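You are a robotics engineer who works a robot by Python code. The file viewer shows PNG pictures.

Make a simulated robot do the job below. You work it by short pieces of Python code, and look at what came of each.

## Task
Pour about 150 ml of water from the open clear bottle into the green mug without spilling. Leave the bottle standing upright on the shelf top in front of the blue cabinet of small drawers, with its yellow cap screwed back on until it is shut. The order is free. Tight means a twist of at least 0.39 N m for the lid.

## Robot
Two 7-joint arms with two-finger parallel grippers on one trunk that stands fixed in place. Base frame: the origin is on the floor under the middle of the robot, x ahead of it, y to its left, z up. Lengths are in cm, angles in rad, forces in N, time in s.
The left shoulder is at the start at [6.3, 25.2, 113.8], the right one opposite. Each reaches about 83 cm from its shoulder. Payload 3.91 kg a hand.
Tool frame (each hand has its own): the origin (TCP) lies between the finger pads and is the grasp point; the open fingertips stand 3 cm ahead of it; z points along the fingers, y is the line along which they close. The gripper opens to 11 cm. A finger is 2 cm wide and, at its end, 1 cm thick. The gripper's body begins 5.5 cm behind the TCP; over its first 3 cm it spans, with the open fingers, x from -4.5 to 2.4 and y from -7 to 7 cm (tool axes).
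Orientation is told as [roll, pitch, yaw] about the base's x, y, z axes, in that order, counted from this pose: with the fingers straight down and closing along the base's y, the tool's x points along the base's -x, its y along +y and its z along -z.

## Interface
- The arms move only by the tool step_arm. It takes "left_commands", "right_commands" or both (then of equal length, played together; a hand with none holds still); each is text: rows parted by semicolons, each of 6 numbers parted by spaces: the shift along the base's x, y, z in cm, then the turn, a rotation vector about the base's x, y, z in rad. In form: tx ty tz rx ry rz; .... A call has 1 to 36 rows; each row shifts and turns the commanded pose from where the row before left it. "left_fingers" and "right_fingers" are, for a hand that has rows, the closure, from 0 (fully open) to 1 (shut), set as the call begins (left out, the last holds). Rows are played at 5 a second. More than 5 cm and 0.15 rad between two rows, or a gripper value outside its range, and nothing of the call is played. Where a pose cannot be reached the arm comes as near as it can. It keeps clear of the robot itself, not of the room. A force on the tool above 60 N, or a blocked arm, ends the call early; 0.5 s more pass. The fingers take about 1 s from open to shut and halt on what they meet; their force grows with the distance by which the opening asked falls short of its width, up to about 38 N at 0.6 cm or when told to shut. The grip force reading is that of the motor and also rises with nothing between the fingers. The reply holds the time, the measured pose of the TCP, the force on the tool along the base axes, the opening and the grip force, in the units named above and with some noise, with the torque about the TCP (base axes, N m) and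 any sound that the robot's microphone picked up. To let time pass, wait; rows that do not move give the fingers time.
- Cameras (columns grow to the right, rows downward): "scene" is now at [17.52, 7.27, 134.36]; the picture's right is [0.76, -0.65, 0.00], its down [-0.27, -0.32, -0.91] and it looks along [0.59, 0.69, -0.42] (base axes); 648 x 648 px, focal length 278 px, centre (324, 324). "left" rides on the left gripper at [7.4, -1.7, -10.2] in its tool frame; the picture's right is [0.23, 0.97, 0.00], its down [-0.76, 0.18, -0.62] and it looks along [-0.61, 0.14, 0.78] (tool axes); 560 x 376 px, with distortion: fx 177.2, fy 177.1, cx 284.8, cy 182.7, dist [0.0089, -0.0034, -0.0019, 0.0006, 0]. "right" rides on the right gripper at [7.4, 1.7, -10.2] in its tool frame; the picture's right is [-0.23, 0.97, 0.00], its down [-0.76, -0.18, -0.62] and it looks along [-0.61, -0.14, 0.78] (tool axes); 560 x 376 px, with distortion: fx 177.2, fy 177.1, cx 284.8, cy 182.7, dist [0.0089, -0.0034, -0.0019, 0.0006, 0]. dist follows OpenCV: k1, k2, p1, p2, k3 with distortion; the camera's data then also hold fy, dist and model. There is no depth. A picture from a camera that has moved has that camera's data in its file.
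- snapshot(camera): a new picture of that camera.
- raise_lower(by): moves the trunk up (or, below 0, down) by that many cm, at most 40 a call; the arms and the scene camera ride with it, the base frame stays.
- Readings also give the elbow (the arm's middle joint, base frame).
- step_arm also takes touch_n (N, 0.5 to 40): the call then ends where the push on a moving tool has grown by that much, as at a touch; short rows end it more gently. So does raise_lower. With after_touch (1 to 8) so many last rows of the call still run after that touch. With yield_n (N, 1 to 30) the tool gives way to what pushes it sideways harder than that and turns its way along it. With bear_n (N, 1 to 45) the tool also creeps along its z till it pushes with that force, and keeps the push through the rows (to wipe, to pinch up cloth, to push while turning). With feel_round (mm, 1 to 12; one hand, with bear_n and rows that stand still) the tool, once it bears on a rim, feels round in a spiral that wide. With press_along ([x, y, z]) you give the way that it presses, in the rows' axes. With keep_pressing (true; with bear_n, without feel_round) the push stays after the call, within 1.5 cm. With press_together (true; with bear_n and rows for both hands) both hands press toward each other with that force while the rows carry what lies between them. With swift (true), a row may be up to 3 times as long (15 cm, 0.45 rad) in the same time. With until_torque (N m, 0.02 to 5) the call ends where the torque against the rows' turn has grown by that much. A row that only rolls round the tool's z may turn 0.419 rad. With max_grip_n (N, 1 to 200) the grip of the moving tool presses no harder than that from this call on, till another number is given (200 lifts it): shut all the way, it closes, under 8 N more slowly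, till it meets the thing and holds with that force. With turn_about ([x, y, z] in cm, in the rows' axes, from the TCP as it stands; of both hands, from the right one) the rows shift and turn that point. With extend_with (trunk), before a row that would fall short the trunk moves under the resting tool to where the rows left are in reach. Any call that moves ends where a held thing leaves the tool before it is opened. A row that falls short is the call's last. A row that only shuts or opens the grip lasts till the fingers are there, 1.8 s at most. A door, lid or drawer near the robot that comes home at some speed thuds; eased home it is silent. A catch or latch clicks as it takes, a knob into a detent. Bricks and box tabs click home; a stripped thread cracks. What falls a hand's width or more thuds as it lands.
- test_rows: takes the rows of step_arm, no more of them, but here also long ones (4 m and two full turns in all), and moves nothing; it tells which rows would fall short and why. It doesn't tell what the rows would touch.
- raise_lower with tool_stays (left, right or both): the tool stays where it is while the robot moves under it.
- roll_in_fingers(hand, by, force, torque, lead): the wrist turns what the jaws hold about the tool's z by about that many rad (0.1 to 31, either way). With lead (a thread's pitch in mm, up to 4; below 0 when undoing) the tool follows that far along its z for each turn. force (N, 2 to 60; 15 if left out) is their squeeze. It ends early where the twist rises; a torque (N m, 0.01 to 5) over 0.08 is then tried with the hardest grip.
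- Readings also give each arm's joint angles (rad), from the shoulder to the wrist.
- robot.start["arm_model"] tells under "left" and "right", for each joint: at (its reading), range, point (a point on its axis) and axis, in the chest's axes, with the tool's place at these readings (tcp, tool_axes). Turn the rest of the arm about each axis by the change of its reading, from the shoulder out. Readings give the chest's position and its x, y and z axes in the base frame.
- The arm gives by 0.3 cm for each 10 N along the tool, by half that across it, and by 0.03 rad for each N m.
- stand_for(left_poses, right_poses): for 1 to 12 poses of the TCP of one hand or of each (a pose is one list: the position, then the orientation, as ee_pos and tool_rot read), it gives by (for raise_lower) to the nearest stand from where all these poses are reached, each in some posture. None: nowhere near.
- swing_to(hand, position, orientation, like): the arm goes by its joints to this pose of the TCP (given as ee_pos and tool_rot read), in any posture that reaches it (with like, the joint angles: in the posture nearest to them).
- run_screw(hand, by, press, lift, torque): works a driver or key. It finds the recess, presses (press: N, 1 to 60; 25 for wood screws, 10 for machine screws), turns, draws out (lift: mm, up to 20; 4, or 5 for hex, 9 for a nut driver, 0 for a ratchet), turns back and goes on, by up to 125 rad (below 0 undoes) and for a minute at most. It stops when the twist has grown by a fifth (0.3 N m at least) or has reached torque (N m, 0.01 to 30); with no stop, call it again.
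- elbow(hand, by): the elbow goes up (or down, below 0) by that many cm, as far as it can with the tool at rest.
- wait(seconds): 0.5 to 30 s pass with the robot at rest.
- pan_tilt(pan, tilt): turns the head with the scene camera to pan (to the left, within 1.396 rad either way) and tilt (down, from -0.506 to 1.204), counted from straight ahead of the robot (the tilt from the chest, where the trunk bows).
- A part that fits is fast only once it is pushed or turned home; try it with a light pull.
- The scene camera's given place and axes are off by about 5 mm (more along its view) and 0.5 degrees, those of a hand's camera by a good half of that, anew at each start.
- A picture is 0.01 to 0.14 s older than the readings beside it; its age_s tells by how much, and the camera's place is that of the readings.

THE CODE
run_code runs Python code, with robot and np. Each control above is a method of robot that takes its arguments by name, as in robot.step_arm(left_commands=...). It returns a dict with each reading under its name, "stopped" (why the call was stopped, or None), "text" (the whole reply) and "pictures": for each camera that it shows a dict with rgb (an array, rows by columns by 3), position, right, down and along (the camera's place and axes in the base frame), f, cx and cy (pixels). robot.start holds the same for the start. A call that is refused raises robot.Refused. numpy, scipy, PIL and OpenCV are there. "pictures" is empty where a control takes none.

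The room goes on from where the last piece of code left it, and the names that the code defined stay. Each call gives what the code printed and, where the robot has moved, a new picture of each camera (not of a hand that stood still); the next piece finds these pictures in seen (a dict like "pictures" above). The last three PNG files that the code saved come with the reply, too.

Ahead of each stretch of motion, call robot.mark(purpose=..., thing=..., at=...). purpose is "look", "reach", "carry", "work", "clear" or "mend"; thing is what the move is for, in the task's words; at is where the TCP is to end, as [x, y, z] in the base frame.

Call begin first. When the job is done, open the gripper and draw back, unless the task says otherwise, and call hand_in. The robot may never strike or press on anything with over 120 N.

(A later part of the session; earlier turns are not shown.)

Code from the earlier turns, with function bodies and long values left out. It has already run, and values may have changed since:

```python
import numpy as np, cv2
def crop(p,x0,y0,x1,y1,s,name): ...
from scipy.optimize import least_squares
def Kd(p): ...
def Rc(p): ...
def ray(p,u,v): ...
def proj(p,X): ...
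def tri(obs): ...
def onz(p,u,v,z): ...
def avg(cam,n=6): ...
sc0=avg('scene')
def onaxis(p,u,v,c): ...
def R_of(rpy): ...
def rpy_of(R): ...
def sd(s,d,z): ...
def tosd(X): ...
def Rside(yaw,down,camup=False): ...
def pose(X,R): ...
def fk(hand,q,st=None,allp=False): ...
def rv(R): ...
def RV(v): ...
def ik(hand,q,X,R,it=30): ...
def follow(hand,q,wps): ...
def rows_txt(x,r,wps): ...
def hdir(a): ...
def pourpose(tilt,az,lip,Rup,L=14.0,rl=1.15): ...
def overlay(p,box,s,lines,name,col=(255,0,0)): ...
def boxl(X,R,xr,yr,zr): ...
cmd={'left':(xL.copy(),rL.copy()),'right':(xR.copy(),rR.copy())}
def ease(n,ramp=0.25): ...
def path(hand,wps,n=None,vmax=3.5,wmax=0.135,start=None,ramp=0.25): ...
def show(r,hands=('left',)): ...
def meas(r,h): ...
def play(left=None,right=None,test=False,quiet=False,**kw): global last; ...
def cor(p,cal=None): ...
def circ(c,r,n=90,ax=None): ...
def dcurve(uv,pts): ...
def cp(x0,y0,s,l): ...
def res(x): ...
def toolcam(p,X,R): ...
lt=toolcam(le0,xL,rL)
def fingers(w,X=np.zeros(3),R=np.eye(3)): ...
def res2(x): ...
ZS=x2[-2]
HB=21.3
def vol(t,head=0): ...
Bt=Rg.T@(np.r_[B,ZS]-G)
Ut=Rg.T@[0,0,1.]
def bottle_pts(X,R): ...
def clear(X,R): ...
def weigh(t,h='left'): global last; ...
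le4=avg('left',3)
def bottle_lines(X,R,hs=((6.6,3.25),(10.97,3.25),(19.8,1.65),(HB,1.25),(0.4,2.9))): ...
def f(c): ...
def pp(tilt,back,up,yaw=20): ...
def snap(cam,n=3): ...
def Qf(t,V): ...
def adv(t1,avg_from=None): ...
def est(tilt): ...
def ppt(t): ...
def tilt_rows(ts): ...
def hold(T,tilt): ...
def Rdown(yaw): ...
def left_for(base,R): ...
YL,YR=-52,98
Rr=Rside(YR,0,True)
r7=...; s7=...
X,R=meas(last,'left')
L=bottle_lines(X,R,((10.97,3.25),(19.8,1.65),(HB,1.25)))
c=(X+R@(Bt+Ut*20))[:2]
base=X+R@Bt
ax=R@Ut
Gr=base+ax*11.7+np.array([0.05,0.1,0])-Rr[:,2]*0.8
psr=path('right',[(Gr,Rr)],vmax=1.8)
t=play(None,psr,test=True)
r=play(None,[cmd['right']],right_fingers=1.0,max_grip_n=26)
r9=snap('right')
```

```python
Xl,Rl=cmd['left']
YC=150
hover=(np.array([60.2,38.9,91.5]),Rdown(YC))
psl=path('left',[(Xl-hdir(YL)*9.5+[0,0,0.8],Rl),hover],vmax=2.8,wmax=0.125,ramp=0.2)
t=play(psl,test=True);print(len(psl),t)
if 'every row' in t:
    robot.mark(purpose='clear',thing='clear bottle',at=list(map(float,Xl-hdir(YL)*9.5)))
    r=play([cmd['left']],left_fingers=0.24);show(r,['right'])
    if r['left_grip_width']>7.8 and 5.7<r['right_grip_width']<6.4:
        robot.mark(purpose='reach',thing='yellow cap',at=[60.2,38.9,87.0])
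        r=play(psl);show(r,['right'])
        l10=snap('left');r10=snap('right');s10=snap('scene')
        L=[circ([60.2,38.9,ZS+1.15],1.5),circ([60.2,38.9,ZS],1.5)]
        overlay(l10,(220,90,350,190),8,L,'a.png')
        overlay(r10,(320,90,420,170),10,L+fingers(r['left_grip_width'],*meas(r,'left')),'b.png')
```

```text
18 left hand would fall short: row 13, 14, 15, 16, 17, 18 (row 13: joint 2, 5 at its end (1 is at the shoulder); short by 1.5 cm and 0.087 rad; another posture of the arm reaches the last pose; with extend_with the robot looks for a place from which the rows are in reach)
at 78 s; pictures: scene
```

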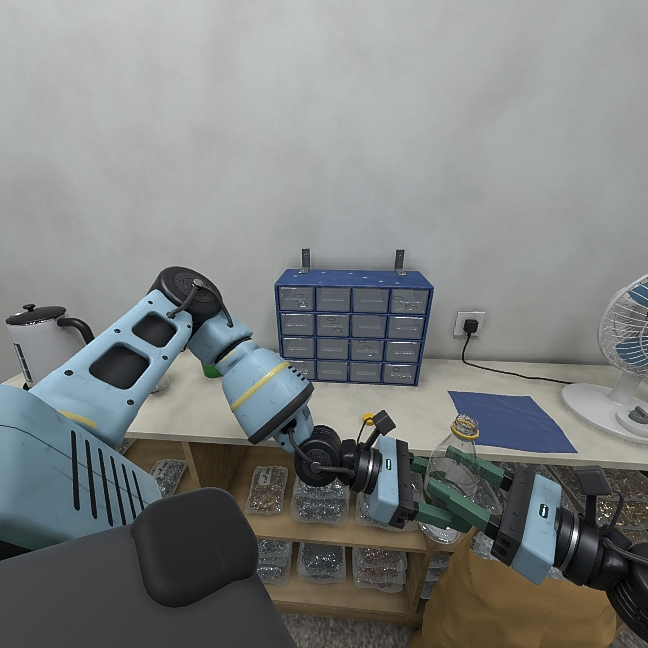

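```python
bk=(Xl-hdir(YL)*9.5+[0,0,0.8],Rl)
later=[(np.array([60.2,38.9,87.]),Rdown(YC)),(np.array([57,32,108.]),Rdown(165)),(np.array([49,15,114.]),Rdown(190)),(np.array([49,15,110.]),Rdown(190))]
for yaw,dn,pos in [(-30,40,(49,28,96)),(-15,35,(52,31,96)),(0,25,(55,33,97)),(15,20,(56,35,97)),(-52,45,(45,25,97)),(-40,30,(48,27,99)),(-75,45,(45,25,97)),(-25,25,(53,30,99))]:
    p_=path('left',[bk,(np.array(pos,float),Rside(yaw,dn,True)),hover],vmax=2.8,wmax=0.125,ramp=0.2)
    print(yaw,dn,len(p_),play(p_+later,test=True)[:230])
```

```text
-30 40 19 left hand would fall short: row 22 (row 22: joint 2 at its end (1 is at the shoulder); short by 0.8 cm and 0.017 rad; another posture of the arm reaches the last pose; with extend_with the robot looks for a place from which the ro
-15 35 21 left hand would fall short: row 17, 18, 19, 20, 21, 22, 23, 24 (row 17: joint 7 at its end (1 is at the shoulder); short by 0.4 cm and 0.035 rad; another posture of the arm reaches the last pose; with extend_with the robot looks f
0 25 26 left hand would fall short: row 22, 23, 24, 25, 26, 27, 28, 29 (row 22: joint 7 at its end (1 is at the shoulder); short by 0.6 cm and 0.07 rad; another posture of the arm reaches the last pose; with extend_with the robot looks fo
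15 20 30 left hand would fall short: row 26, 27, 28, 29, 30, 31, 32, 33 (row 26: joint 7 at its end (1 is at the shoulder); short by 0.5 cm and 0.07 rad; another posture of the arm reaches the last pose; with extend_with the robot looks fo
-52 45 19 left hand would fall short: row 22 (row 22: joint 2 at its end (1 is at the shoulder); short by 0.8 cm and 0.017 rad; another posture of the arm reaches the last pose; with extend_with the robot looks for a place from which the ro
-40 30 18 left hand would fall short: row 21 (row 21: joint 2 at its end (1 is at the shoulder); short by 0.8 cm and 0.017 rad; another posture of the arm reaches the last pose; with extend_with the robot looks for a place from which the ro
-75 45 22 left hand would fall short: row 14, 15, 16, 17, 18, 19, 20, 21, 22, 23, 24, 25, 26 (row 14: joint 2, 5 at its end (1 is at the shoulder); short by 0.8 cm and 0.07 rad; another posture of the arm reaches the last pose; with extend_
-25 25 21 left hand would fall short: row 24 (row 24: joint 2 at its end (1 is at the shoulder); short by 1.0 cm and 0.017 rad; another posture of the arm reaches the last pose; with extend_with the robot looks for a place from which the ro
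at 78 s; pictures: scene
```

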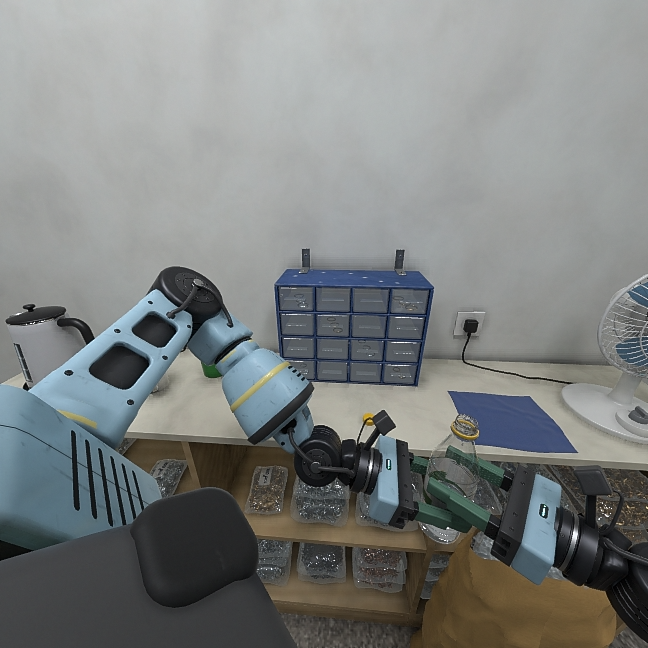

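```python
psl=path('left',[bk,(np.array([48,27,97.]),Rside(-38,33,True)),hover],vmax=2.8,wmax=0.125,ramp=0.2);print(len(psl))
for cx,cy,dz in [(49,15,0),(49,19,0),(48,22,0),(47,24,0),(49,15,-4)]:
  for yf in [45,225]:
    later=[(np.array([60.2,38.9,87.]),Rdown(YC)),(np.array([57,34,108.]),Rdown(165)),(np.array([cx,cy,113.5+dz]),Rdown(190)),(np.array([cx,cy,110.+dz]),Rdown(190)),(np.array([cx,cy,110.+dz]),Rdown(100)),(np.array([cx,cy,110.+dz]),Rdown(10)),(np.array([cx,cy,110.+dz]),Rdown(130)),(sd(2.5,77.5,110),Rdown(yf)),(sd(2.5,77.5,107),Rdown(yf))]
    sh=np.array([cx-49,cy-15,dz])
    print(cx,cy,dz,yf,play(psl+later,[cmd['right']]*len(psl)+[(Gr+sh,Rr)]*len(later),test=True)[:260])
```

```text
19
49 15 0 45 left hand would fall short: row 22 (row 22: joint 2 at its end (1 is at the shoulder); short by 0.6 cm and 0.017 rad; another posture of the arm reaches the last pose; with extend_with the robot looks for a place from which the rows are in reach)
49 15 0 225 left hand would fall short: row 22 (row 22: joint 2 at its end (1 is at the shoulder); short by 0.6 cm and 0.017 rad; another posture of the arm reaches the last pose; with extend_with the robot looks for a place from which the rows are in reach)
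49 19 0 45 every row is in reach
49 19 0 225 every row is in reach
48 22 0 45 every row is in reach
48 22 0 225 every row is in reach
47 24 0 45 every row is in reach
47 24 0 225 every row is in reach
49 15 -4 45 every row is in reach
49 15 -4 225 every row is in reach
at 78 s; pictures: scene
```

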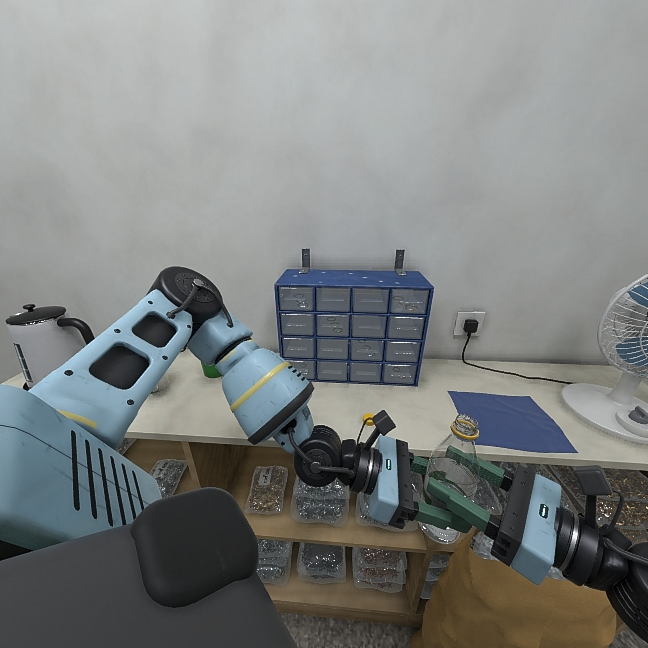

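```python
t=play(psl,test=True);print(len(psl),t)
if 'every row' in t:
    robot.mark(purpose='clear',thing='clear bottle',at=list(map(float,bk[0])))
    r=play([cmd['left']],left_fingers=0.24);show(r,['right'])
    if r['left_grip_width']>7.8 and 5.7<r['right_grip_width']<6.4:
        robot.mark(purpose='reach',thing='yellow cap',at=[60.2,38.9,87.0])
        r=play(psl);show(r,['right'])
        l10=snap('left');r10=snap('right');s10=snap('scene')
        L=[circ([60.2,38.9,ZS+1.15],1.5),circ([60.2,38.9,ZS],1.5)]
        overlay(l10,(220,90,350,190),8,L,'a.png')
        overlay(r10,(320,90,420,170),10,L+fingers(r['left_grip_width'],*meas(r,'left')),'b.png')
```

```text
19 every row is in reach
t 78.9 stopped None
left [48.59, 15.57, 94.29] [0.017, 1.357, 2.251] F [-0.3, -0.2, 0.3] T [0.01, -0.02, 0.01] w 8.36 0.1 q [-0.756, 2.21, 0.565, 2.183, -1.203, -0.572, -0.482] elb [26.82, 50.87, 118.56]
   left_mean force : [-0.07, 0.02, -0.86]
   right_mean force : [0.04, -0.15, 0.11]
   left joints allow a turn about the tool's z of : [2.618, -3.84]
 err [ 0.07 -0.05  0.02] [0.07 0.32 0.02]
t 78.9 stopped None
right [49.08, 14.06, 98.42] [0.054, 1.565, -1.377] F [-0.2, 0.1, -0.4] T [-0.04, 0.02, 0.0] w 6.09 23.7 q [1.473, 0.243, -1.22, 1.44, -0.712, 0.651, -1.396] elb [34.65, -30.56, 97.05]
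   left_mean force : [-0.07, 0.02, -0.86]
   right_mean force : [0.04, -0.15, 0.11]
   left joints allow a turn about the tool's z of : [2.618, -3.84]
t 83.2 stopped None
left [60.25, 38.92, 91.36] [0.0, -0.002, 2.622] F [0.0, -0.5, 0.0] T [-0.02, 0.0, 0.01] w 8.36 0.0 q [-0.637, 2.562, 0.469, 1.227, -0.819, 1.031, -0.314] elb [33.02, 42.3, 124.67]
   left joints allow a turn about the tool's z of : [2.793, -3.316]
 err [ 0.05  0.02 -0.14] [0.06 0.1  0.23]
t 83.2 stopped None
right [49.08, 14.07, 98.42] [0.068, 1.566, -1.36] F [-0.2, -0.5, 0.2] T [-0.05, -0.01, 0.0] w 6.09 24.6 q [1.471, 0.243, -1.223, 1.436, -0.705, 0.651, -1.403] elb [35.04, -30.61, 97.15]
   left joints allow a turn about the tool's z of : [2.793, -3.316]
at 83 s; pictures: scene, right, left, a.png, b.png
```

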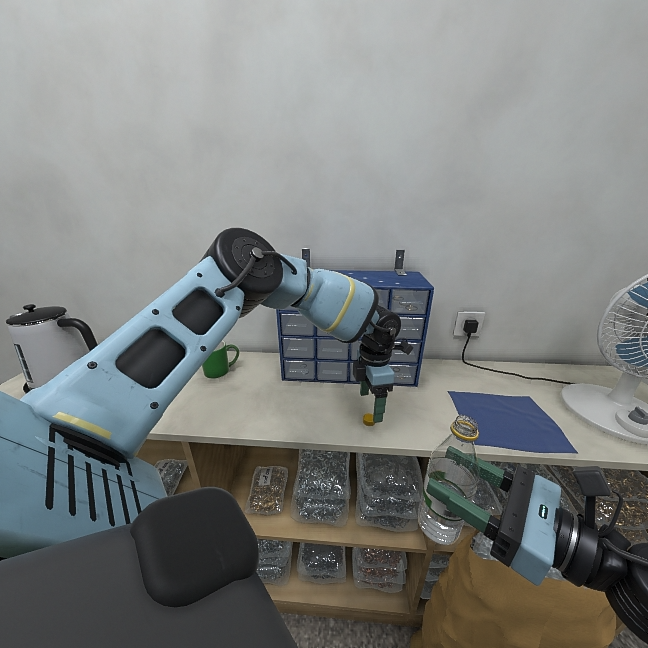

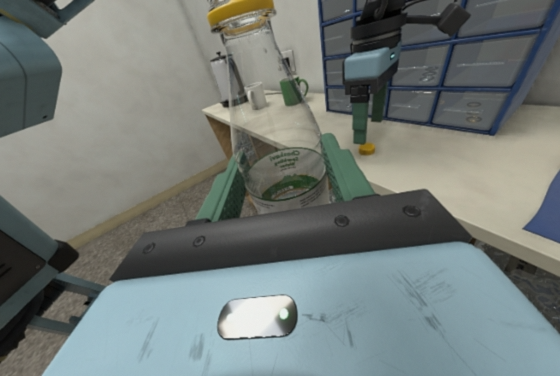

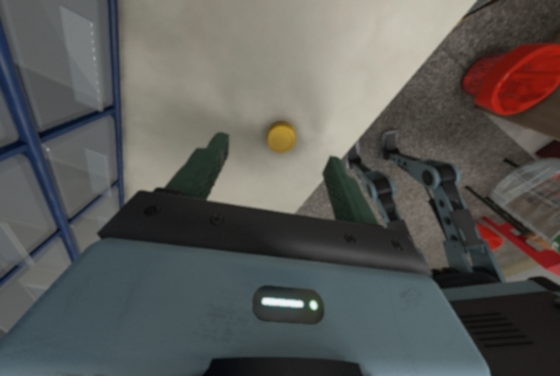

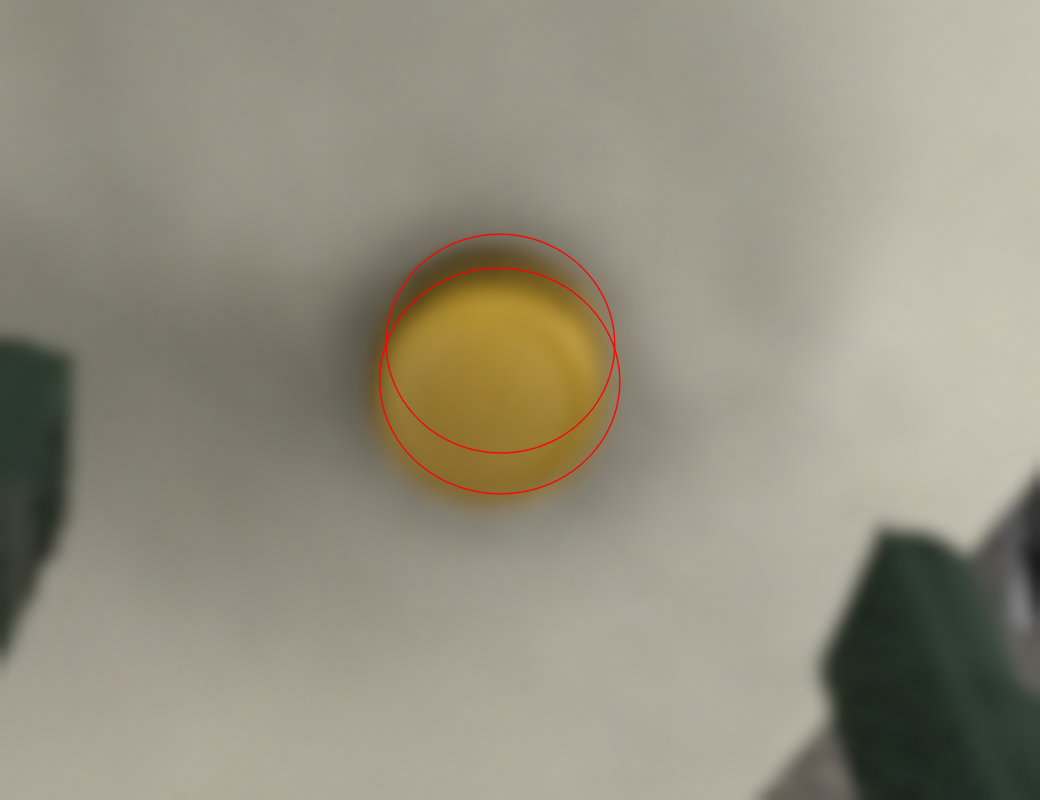

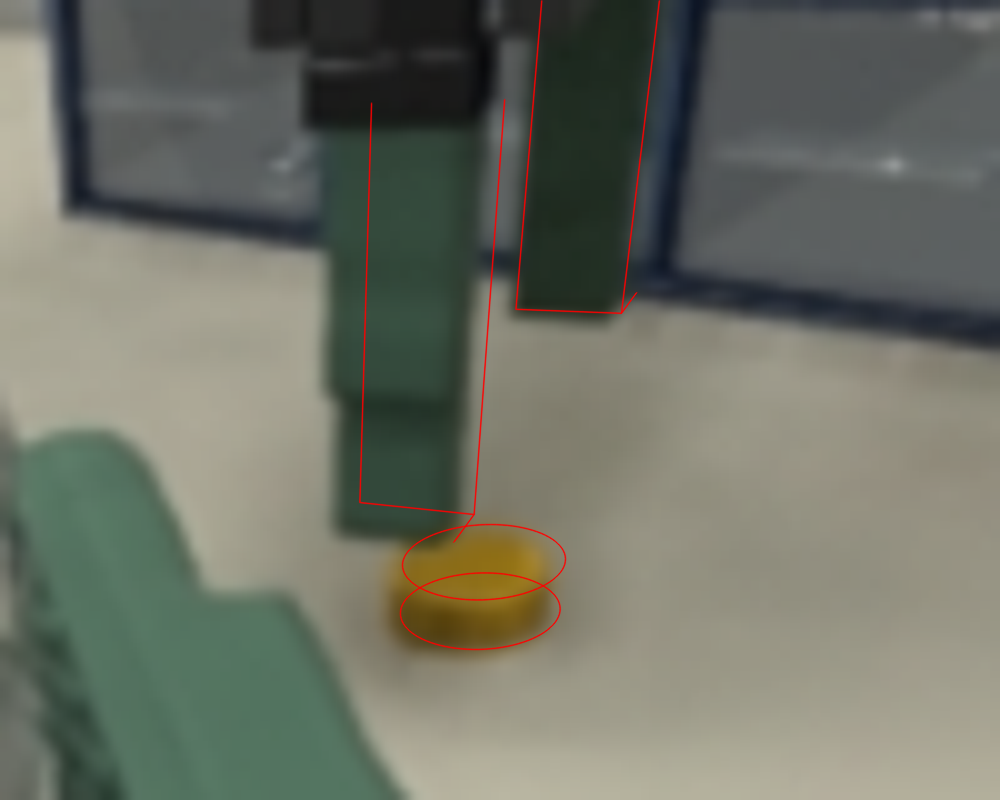

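```python
from scipy.spatial import ConvexHull
def yel_contour(p,c,rad,frac=0.5):
    x0,y0=int(c[0]-rad),int(c[1]-rad);x0=max(x0,0);y0=max(y0,0)
    im=cv2.resize(p['rgb'][y0:y0+2*rad,x0:x0+2*rad].astype(np.float32),None,fx=6,fy=6,interpolation=cv2.INTER_CUBIC)
    sat=(im[...,0]-im[...,2])/(im[...,0]+im[...,2]+10)
    lo=np.median(sat);hi=np.percentile(sat,97);m=(sat>lo+0.36*(hi-lo)).astype(np.uint8)
    cs=max(cv2.findContours(m,cv2.RETR_EXTERNAL,cv2.CHAIN_APPROX_NONE)[0],key=len)[:,0]
    return (cs[::max(1,len(cs)//30)]+0.5)/6+[x0,y0]
def sil(p,c,r,h):
    uv=proj(p,np.r_[circ(c,r,40),circ(np.array(c)+[0,0,h-0.06],r,40),circ(np.array(c)+[0,0,h],r-0.08,40)]);v=ConvexHull(uv).vertices
    return uv[np.r_[v,v[0]]]
views=[(l10,28,0.4),(r9,15,0.7),(cor(le4),30,1.0),(cor(sc0),12,0.7)]
cts=[yel_contour(p,proj(p,[60.2,38.9,84.4])[0],rad) for p,rad,_ in views]
def f(c): return np.concatenate([dcurve(sil(p,c[:3],c[3],c[4]),ct)/s for (p,_,s),ct in zip(views,cts)])
so=least_squares(f,[60.2,38.9,83.8,1.5,1.15],diff_step=1e-4,loss='soft_l1');CAPF=so.x;print(CAPF,np.std(so.fun))
for p,_,_ in views: print(np.std(dcurve(sil(p,CAPF[:3],CAPF[3],CAPF[4]),cts[[id(v[0]) for v in views].index(id(p))])))
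print(weigh(3,'right'),last['left_mean force'],last['right_ft_torque'])
crop(s10,410,400,520,560,6,'a.png')
```

```text
[60.1  39.02 83.95  1.5   1.12] 0.9228918871497176
0.27795848505783805
0.9321281383159429
0.8043041993955968
0.4538787058111315
[0.08 0.03 0.08] [0.02, -0.01, 0.03] [0.02, 0.02, 0.04]
at 86 s; pictures: scene, right, a.png
```

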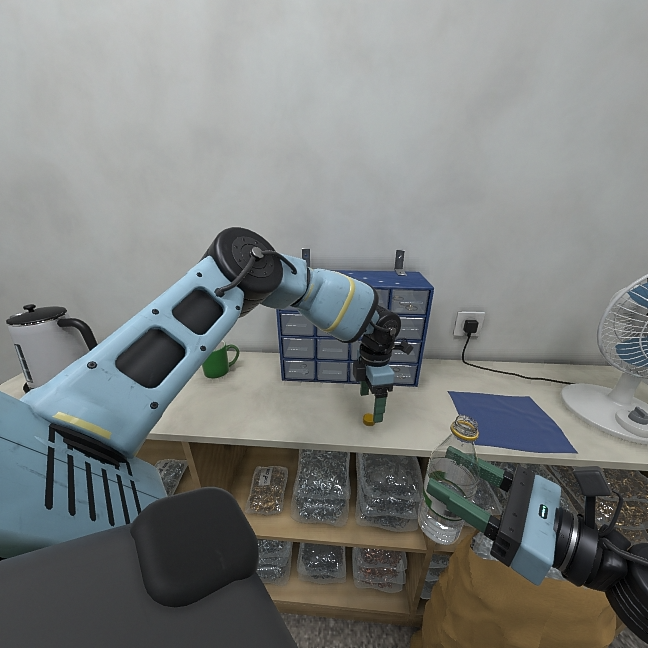

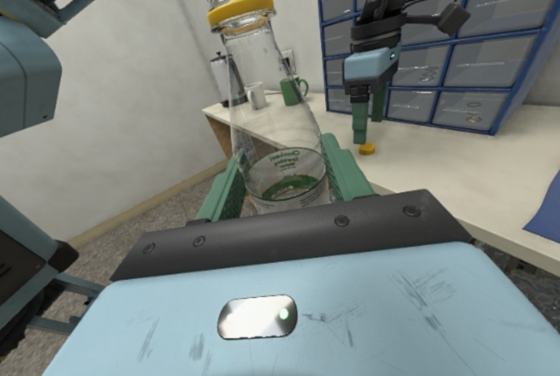

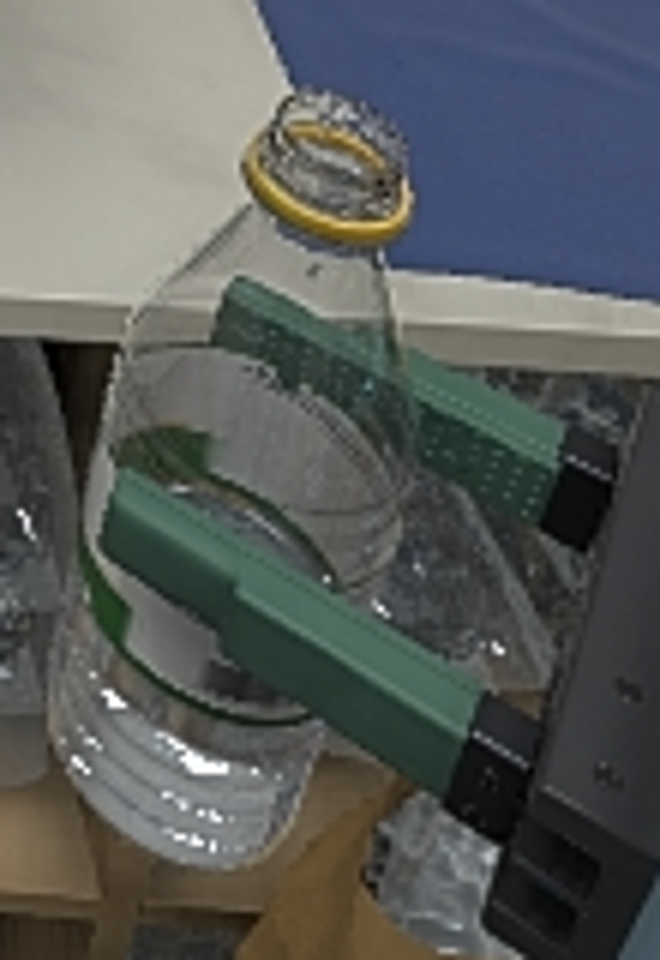

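```python
Gc=np.array([60.07,39.0,87.25])
psl=path('left',[(Gc,Rdown(YC))],vmax=1.1)
t=play(psl,test=True);print(t)
if 'every row' in t:
    r=play(psl,left_fingers=0.58)
    l11=snap('left');r11=snap('right');m11=meas(r,'left')
    L=[circ(CAPF[:3]+[0,0,1.12],1.5),circ(CAPF[:3],1.5)]
    overlay(l11,(220,110,350,210),8,L+fingers(r['left_grip_width'],*m11),'a.png')
    crop(r11,330,110,410,175,12,'b.png')
```

```text
every row is in reach
t 87.9 stopped None
left [60.22, 39.09, 87.3] [0.0, 0.0, 2.622] F [-0.8, 0.0, -0.7] T [0.01, -0.02, 0.01] w 5.22 0.0 q [-0.771, 2.498, 0.627, 1.204, -0.979, 1.033, -0.258] elb [33.29, 43.75, 120.51]
   left joints allow a turn about the tool's z of : [2.793, -3.316]
 err [0.15 0.09 0.05] [0.   0.   0.23]
at 88 s; pictures: scene, right, left, a.png, b.png
```

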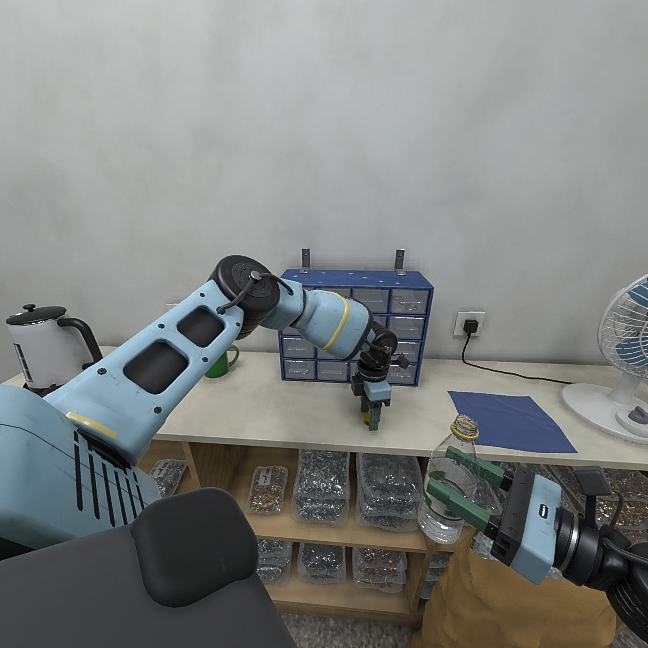

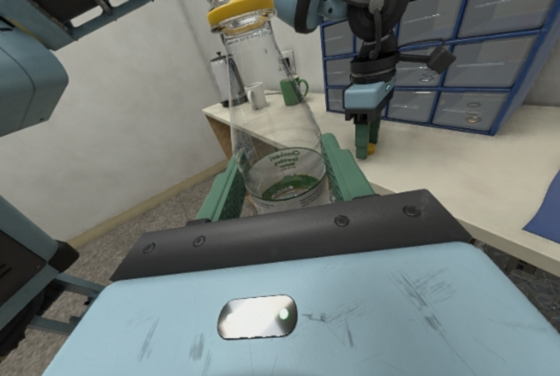

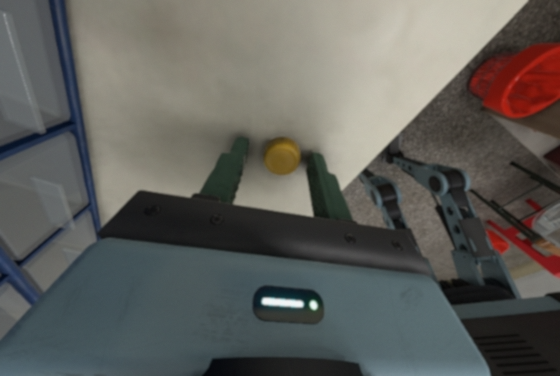

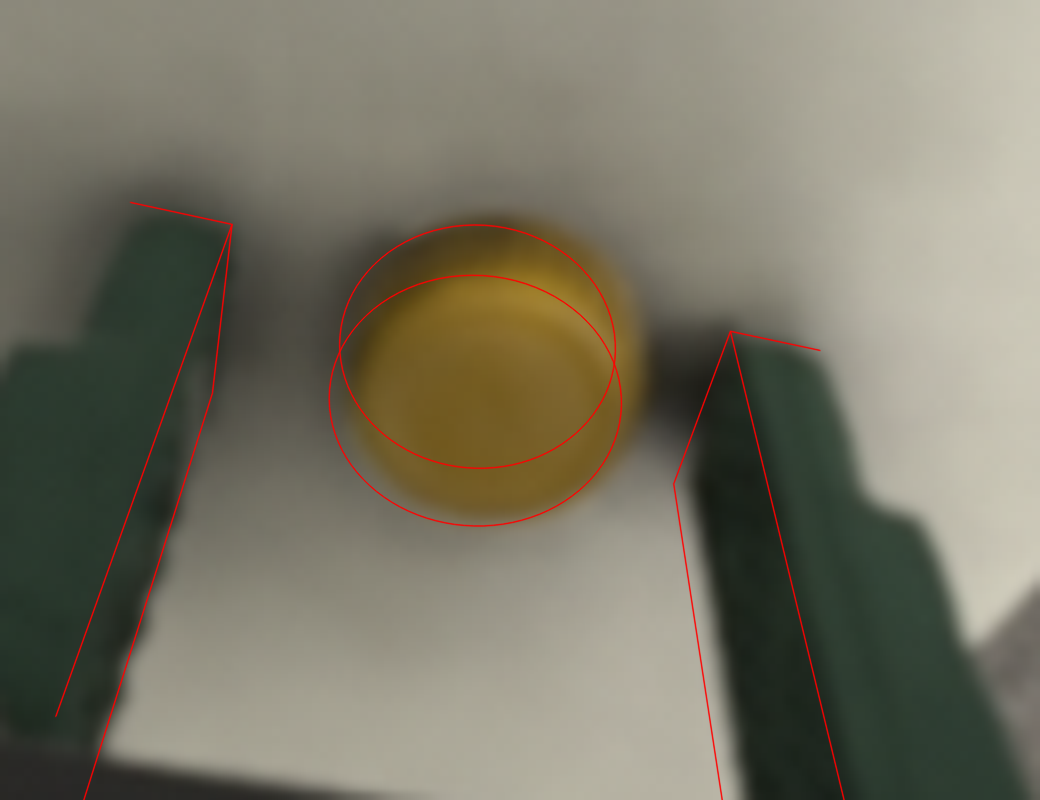

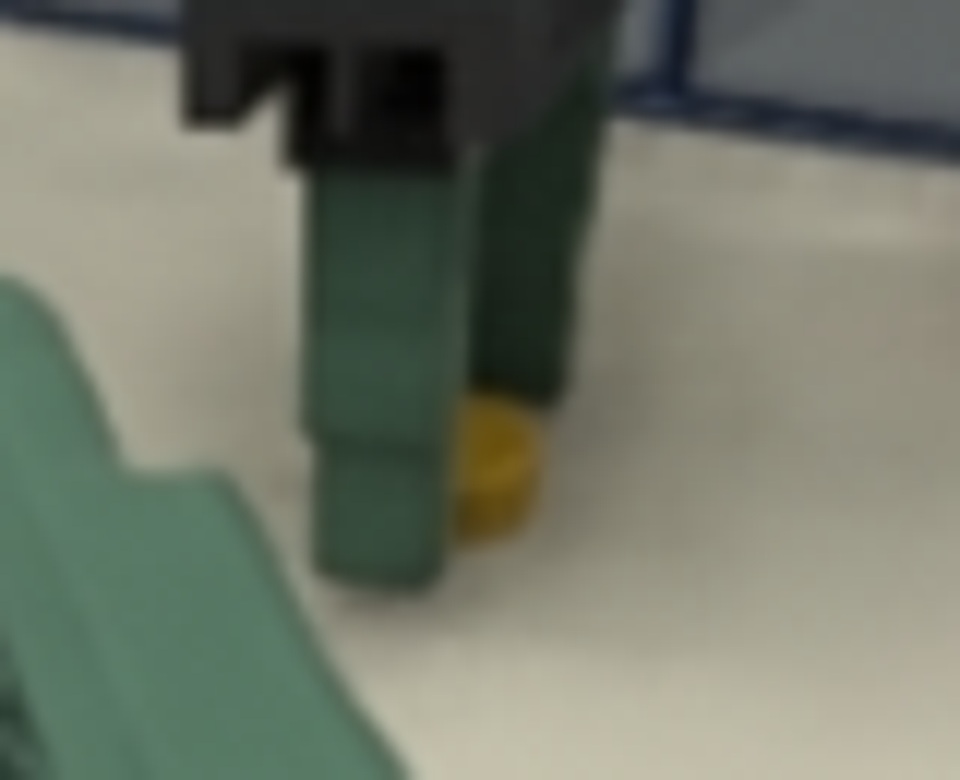

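```python
ltc=cor(lt)
def cap_in_tool(p,z0=3.25):
    q=dict(ltc);q['rgb']=p['rgb'];ct=yel_contour(q,proj(q,[0,0,2.8])[0],32)
    so=least_squares(lambda c:dcurve(sil(q,[c[0],c[1],z0-1.12],c[2],1.12),ct),[0.01,0.01,1.5],loss='soft_l1',diff_step=1e-3,x_scale=0.1);return so.x,np.std(so.fun)
print(cap_in_tool(l11,3.45))
Rc_=Rdown(YC);Gc2=Gc+Rc_@np.array([0,0.2,0.22])
r=play([((Gc+Gc2)/2,Rc_)]+[(Gc2,Rc_)]*5,left_fingers=1.0,max_grip_n=20)
l12=snap('left');r12=snap('right');print(cap_in_tool(l12))
q=dict(ltc);q['rgb']=l12['rgb']
overlay(q,(220,110,350,210),8,[circ([0,0,3.25],1.5),circ([0,0,2.13],1.5)]+fingers(3.0),'a.png')
crop(r12,330,110,410,175,12,'b.png')
```

```text
(array([-0.03,  0.28,  1.52]), np.float64(0.36213080857690644))
t 89.2 stopped None
left [60.0, 38.9, 87.11] [0.002, -0.002, 2.621] F [-0.6, -0.6, 0.1] T [-0.04, 0.01, 0.02] w 3.05 17.7 q [-0.794, 2.475, 0.682, 1.213, -1.035, 1.054, -0.23] elb [33.33, 44.23, 120.08]
   left_mean force : [-0.2, -0.16, -0.16]
   right_mean force : [0.07, -0.13, 0.04]
   left joints allow a turn about the tool's z of : [2.793, -3.316]
 err [0.03 0.07 0.08] [-0.04  0.16  0.17]
(array([-0.05,  0.11,  1.54]), np.float64(0.5132196771297577))
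at 89 s; pictures: scene, right, left, a.png, b.png
```

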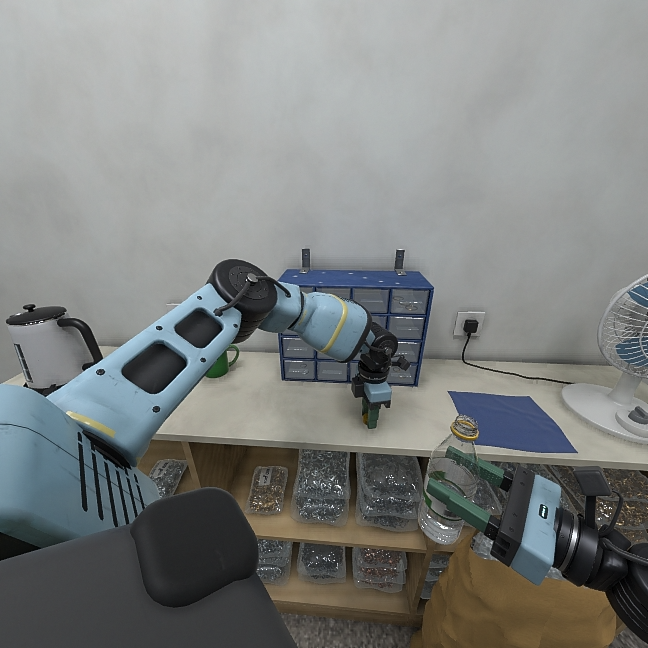

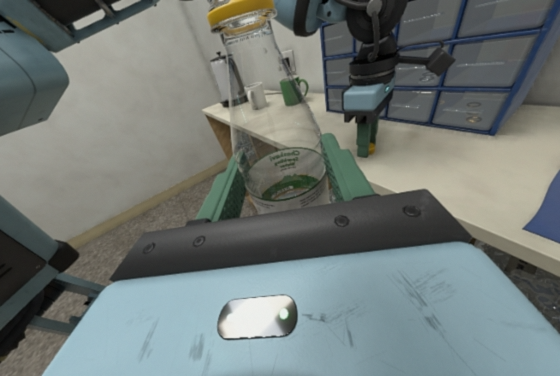

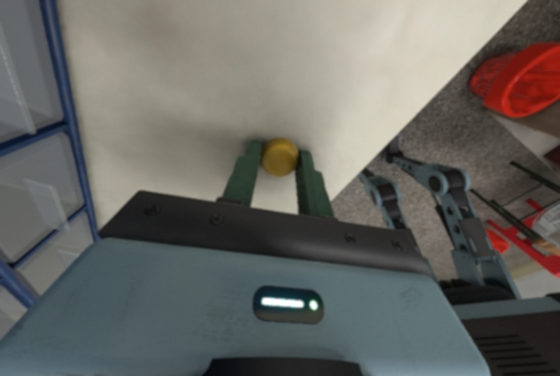

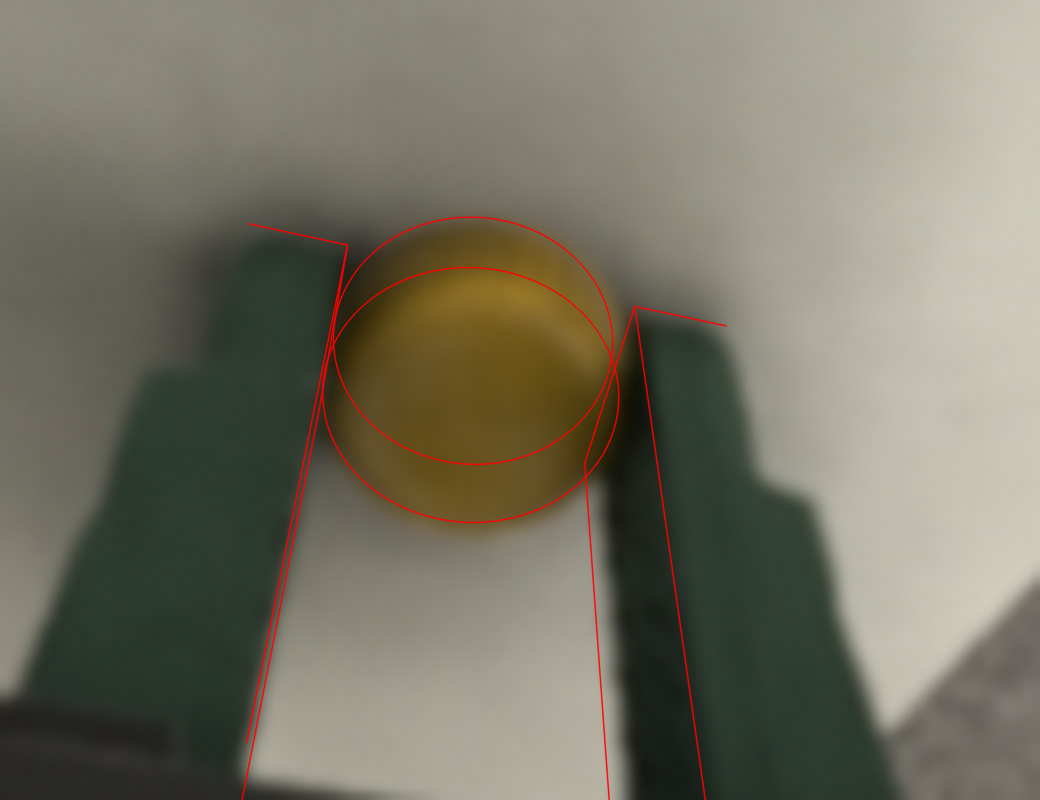

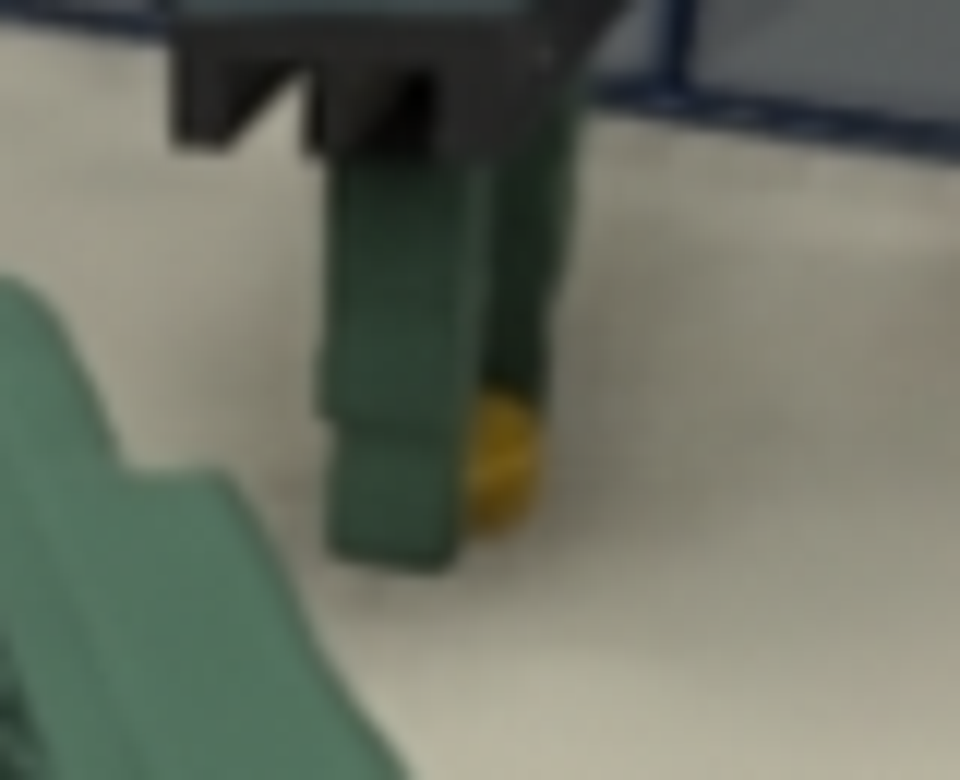

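```python
sh=np.array([-1,7,-2.]);YS=192
N0=base+ax*21.35+sh+[0.05,0.05,0]
hv=N0+[0,0,3.25+5.5]
psl=path('left',[(Gc2+[-0.3,-0.3,6],Rdown(YC+4)),(np.array([55,31.5,111.]),Rdown(175)),(hv,Rdown(YS))],vmax=2.8)
psr=path('right',[(Gr+sh,Rr)],n=len(psl)-4);psr+=[psr[-1]]*4
t=play(psl,psr,test=True);print(len(psl),t,N0)
if 'every row' in t:
    robot.mark(purpose='carry',thing='yellow cap',at=list(map(float,N0+[0,0,3])))
    r=play(psl,psr)
    l13=snap('left',4);r13=snap('right',4);s13=snap('scene',4);m13=meas(r,'left');mr13=meas(r,'right')
    L=[circ(N0,1.2),circ(N0-[0,0,1.05],1.5)]
    overlay(l13,(245,95,325,185),11,L,'a.png')
    overlay(r13,(190,0,350,220),5,L[1:]+[circ(N0-[0,0,10.1],3.2)],'b.png')
    c_=proj(s13,N0)[0].astype(int)
    overlay(s13,(c_[0]-40,c_[1]-70,c_[0]+40,c_[1]+25),11,L+[circ([0,0,z],1.55)@m13[1].T+m13[0] for z in(3.25,2.13)],'c.png');print(c_)
```

```text
18 every row is in reach [ 48.    22.04 106.23]
t 93.3 stopped None
left [48.14, 22.18, 114.87] [0.001, -0.003, -2.93] F [0.2, 0.6, -0.5] T [-0.02, 0.02, 0.01] w 3.05 17.6 q [-0.267, 2.477, 1.021, 1.712, -0.942, 1.531, 1.061] elb [25.89, 43.75, 133.38]
right [48.01, 21.04, 96.45] [0.108, 1.565, -1.32] F [-0.1, -0.7, 0.2] T [0.0, 0.01, -0.03] w 6.09 24.3 q [1.456, 0.054, -1.251, 1.279, -0.74, 0.609, -1.447] elb [34.85, -24.25, 96.28]
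   left joints allow a turn about the tool's z of : [4.189, -1.92]
   right joints allow a turn about the tool's z of : [5.585, -1.745]
 err [ 0.14  0.14 -0.11] [-0.09  0.16  0.12]
 err [-0.07 -0.23 -0.13] [-0.32 -0.08  0.18]
[412 408]
at 93 s; pictures: scene, right, left, a.png, b.png, c.png
```

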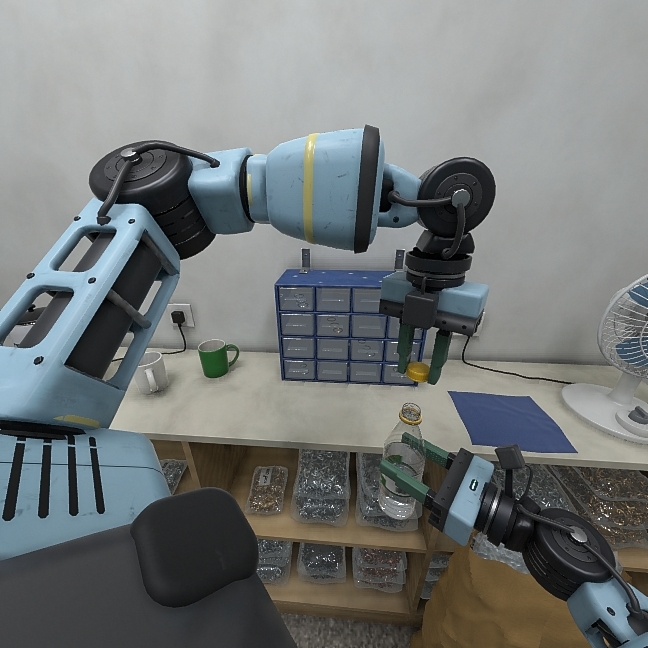

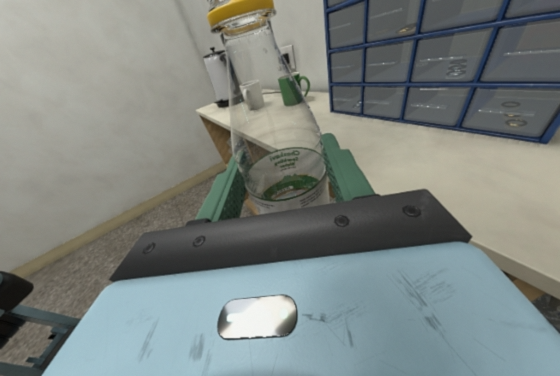

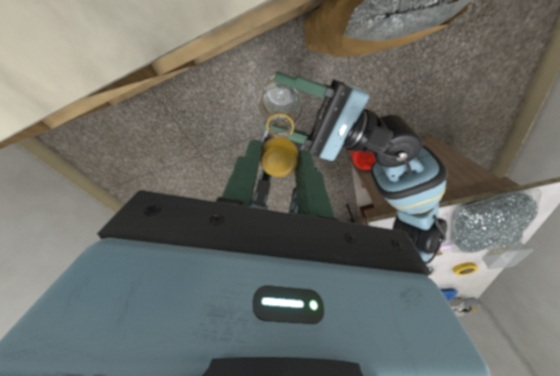

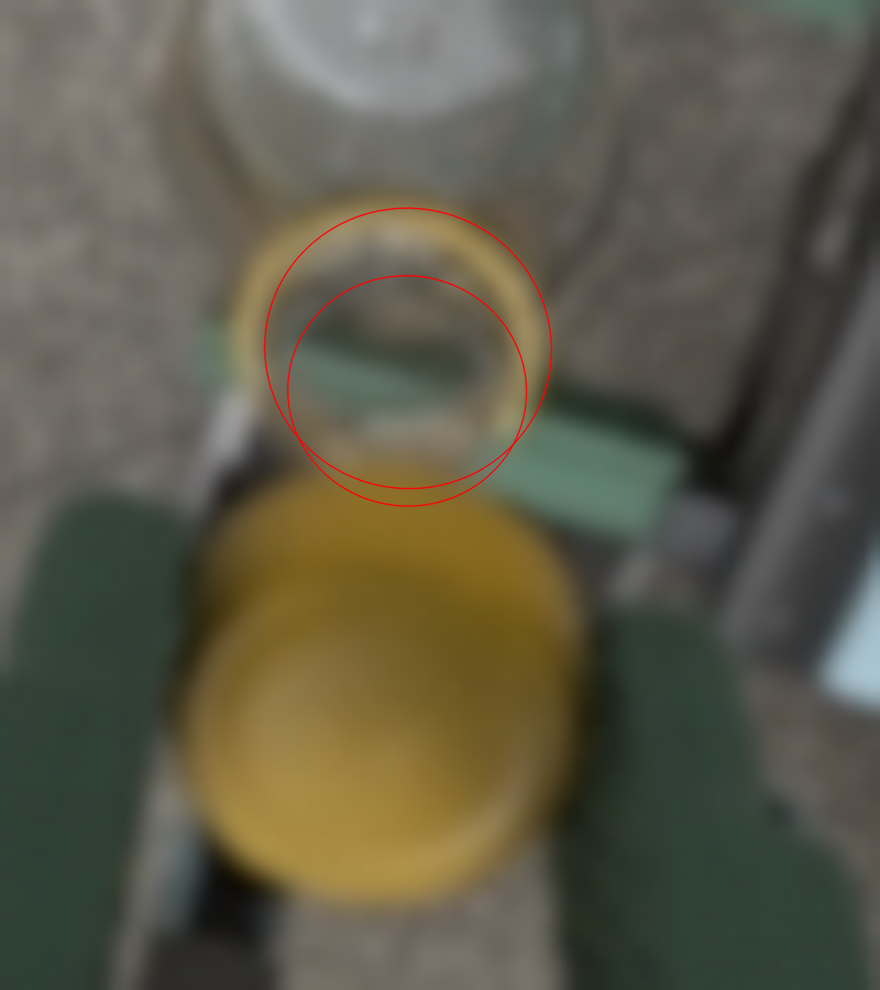

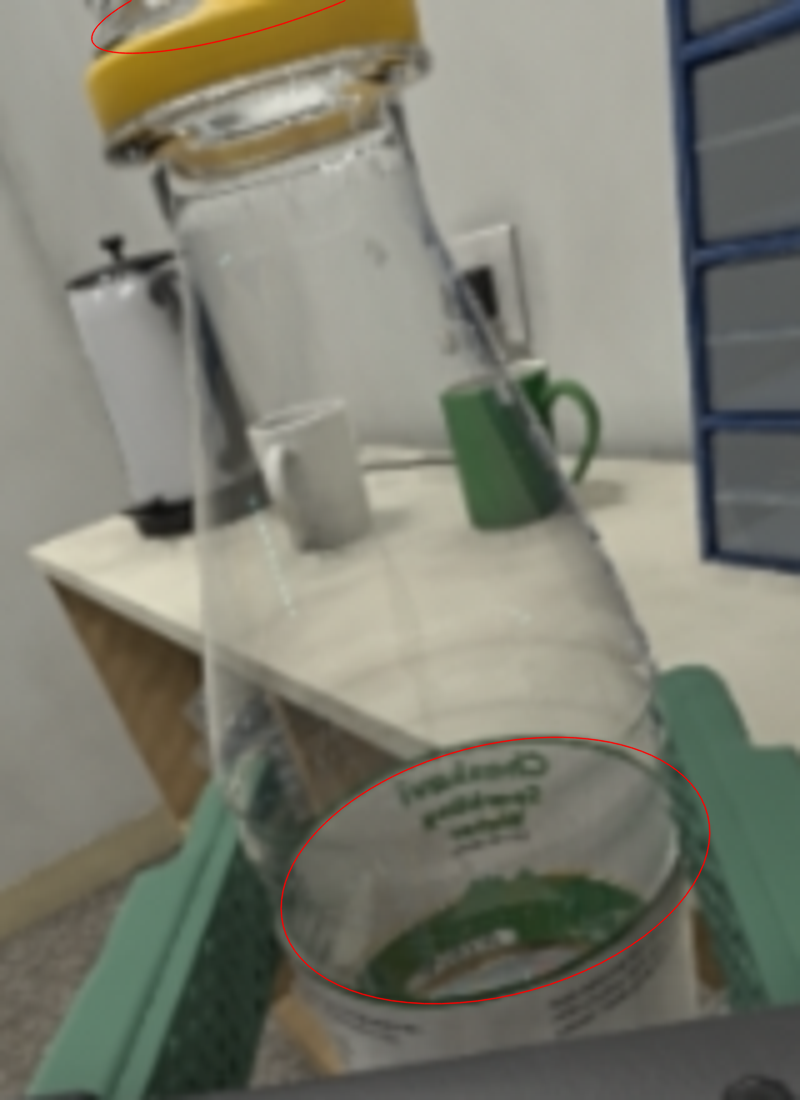

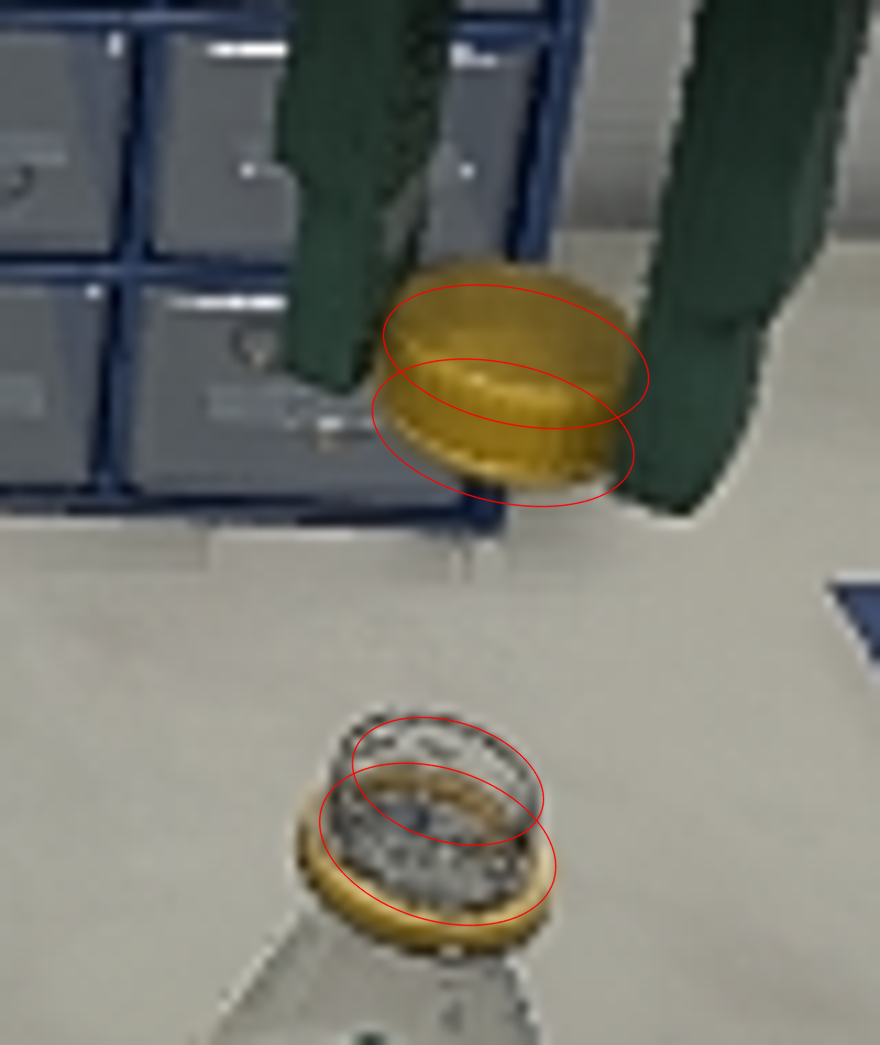

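```python
ringL=cp(245,95,11,[(245,335),(285,245),(390,214),(490,252),(535,340),(517,420)])
ringS=cp(372,338,11,[(310,835),(350,892),(450,925),(520,910),(543,870),(410,779),(470,795)])
def f(c): return np.r_[dcurve(proj(l13,circ(c[:3]-[0,0,0.08],c[3])),ringL),dcurve(proj(s13,circ(c[:3],c[3])),ringS)]
so=least_squares(f,[*N0[:2],N0[2]-1,1.42]);RING=so.x;print('ring',RING,so.fun)
capL=cp(245,95,11,[(182,740),(215,840),(290,890),(380,908),(480,872),(555,780),(580,640),(520,515),(400,462),(260,492),(200,580)])
capS=cp(372,338,11,[(376,360),(400,285),(480,258),(570,277),(632,335),(590,475),(520,488),(450,468),(390,420)])
def f(c): return np.r_[dcurve(sil(l13,c[:3],c[3],c[4]),capL),dcurve(sil(s13,c[:3],c[3],c[4]),capS)]
so=least_squares(f,[*(m13[0]-[0,0,3.25]),1.53,1.12],diff_step=1e-4);CP=so.x;print('cap',CP,so.fun,'in tool',m13[1].T@(CP[:3]-m13[0]))
print('offset ring-cap',RING[:3]-CP[:3])
# right camera: ring lower edge and label top
rr=cp(190,0,5,[(103,138),(150,103),(250,68),(350,42),(415,38)])
lb=cp(190,0,5,[(283,905),(330,825),(430,762),(550,739),(650,762),(690,830),(640,925),(540,985),(420,1007),(320,975)])
so=least_squares(lambda c:dcurve(proj(r13,circ(c,1.53)),rr),RING[:3]-[0,0,.4]);print('ring low (right)',so.x,so.fun)
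so=least_squares(lambda c:dcurve(proj(r13,circ(c,3.15)),lb),RING[:3]-[0,0,9]);print('label (right)',so.x,so.fun)
overlay(s13,(372,338,452,433),11,fingers(3.05,*m13),'a.png')
overlay(s13,(365,395,445,530),8,[circ(RING[:3]-[0,0,a],b) for a,b in((0,1.5),(9.05,3.2),(13.6,3.2),(19.9,2.9),(19.1,3.2))],'b.png')
overlay(l13,(235,55,335,155),9,[circ(RING[:3]-[0,0,a],b) for a,b in((0,1.5),(9.05,3.2),(13.6,3.2),(19.1,3.2))],'c.png')
```

```text
ring [ 47.87  22.16 105.07   1.49] [ 0.54  0.68 -0.38 -0.11  0.24  0.32 -0.41 -0.42 -0.51 -0.05  0.37 -0.76 -0.55]
cap [ 48.22  22.31 111.72   1.47   1.46] [ 0.83 -0.61 -0.67 -0.79  0.34  1.24 -0.89 -0.38 -0.18 -0.52  0.17 -0.28  0.46  0.27  0.27  0.56  0.16 -0.12  0.26  0.71] in tool [ 0.11 -0.12  3.15]
offset ring-cap [-0.35 -0.15 -6.64]
ring low (right) [ 47.64  22.43 104.66] [ 0.   -0.05  0.11 -0.07  0.01]
label (right) [47.85 22.16 95.99] [-0.48 -0.69  0.35  0.83  0.79 -0.83 -0.56  0.4   1.04 -0.07]
at 93 s; pictures: a.png, b.png, c.png
```

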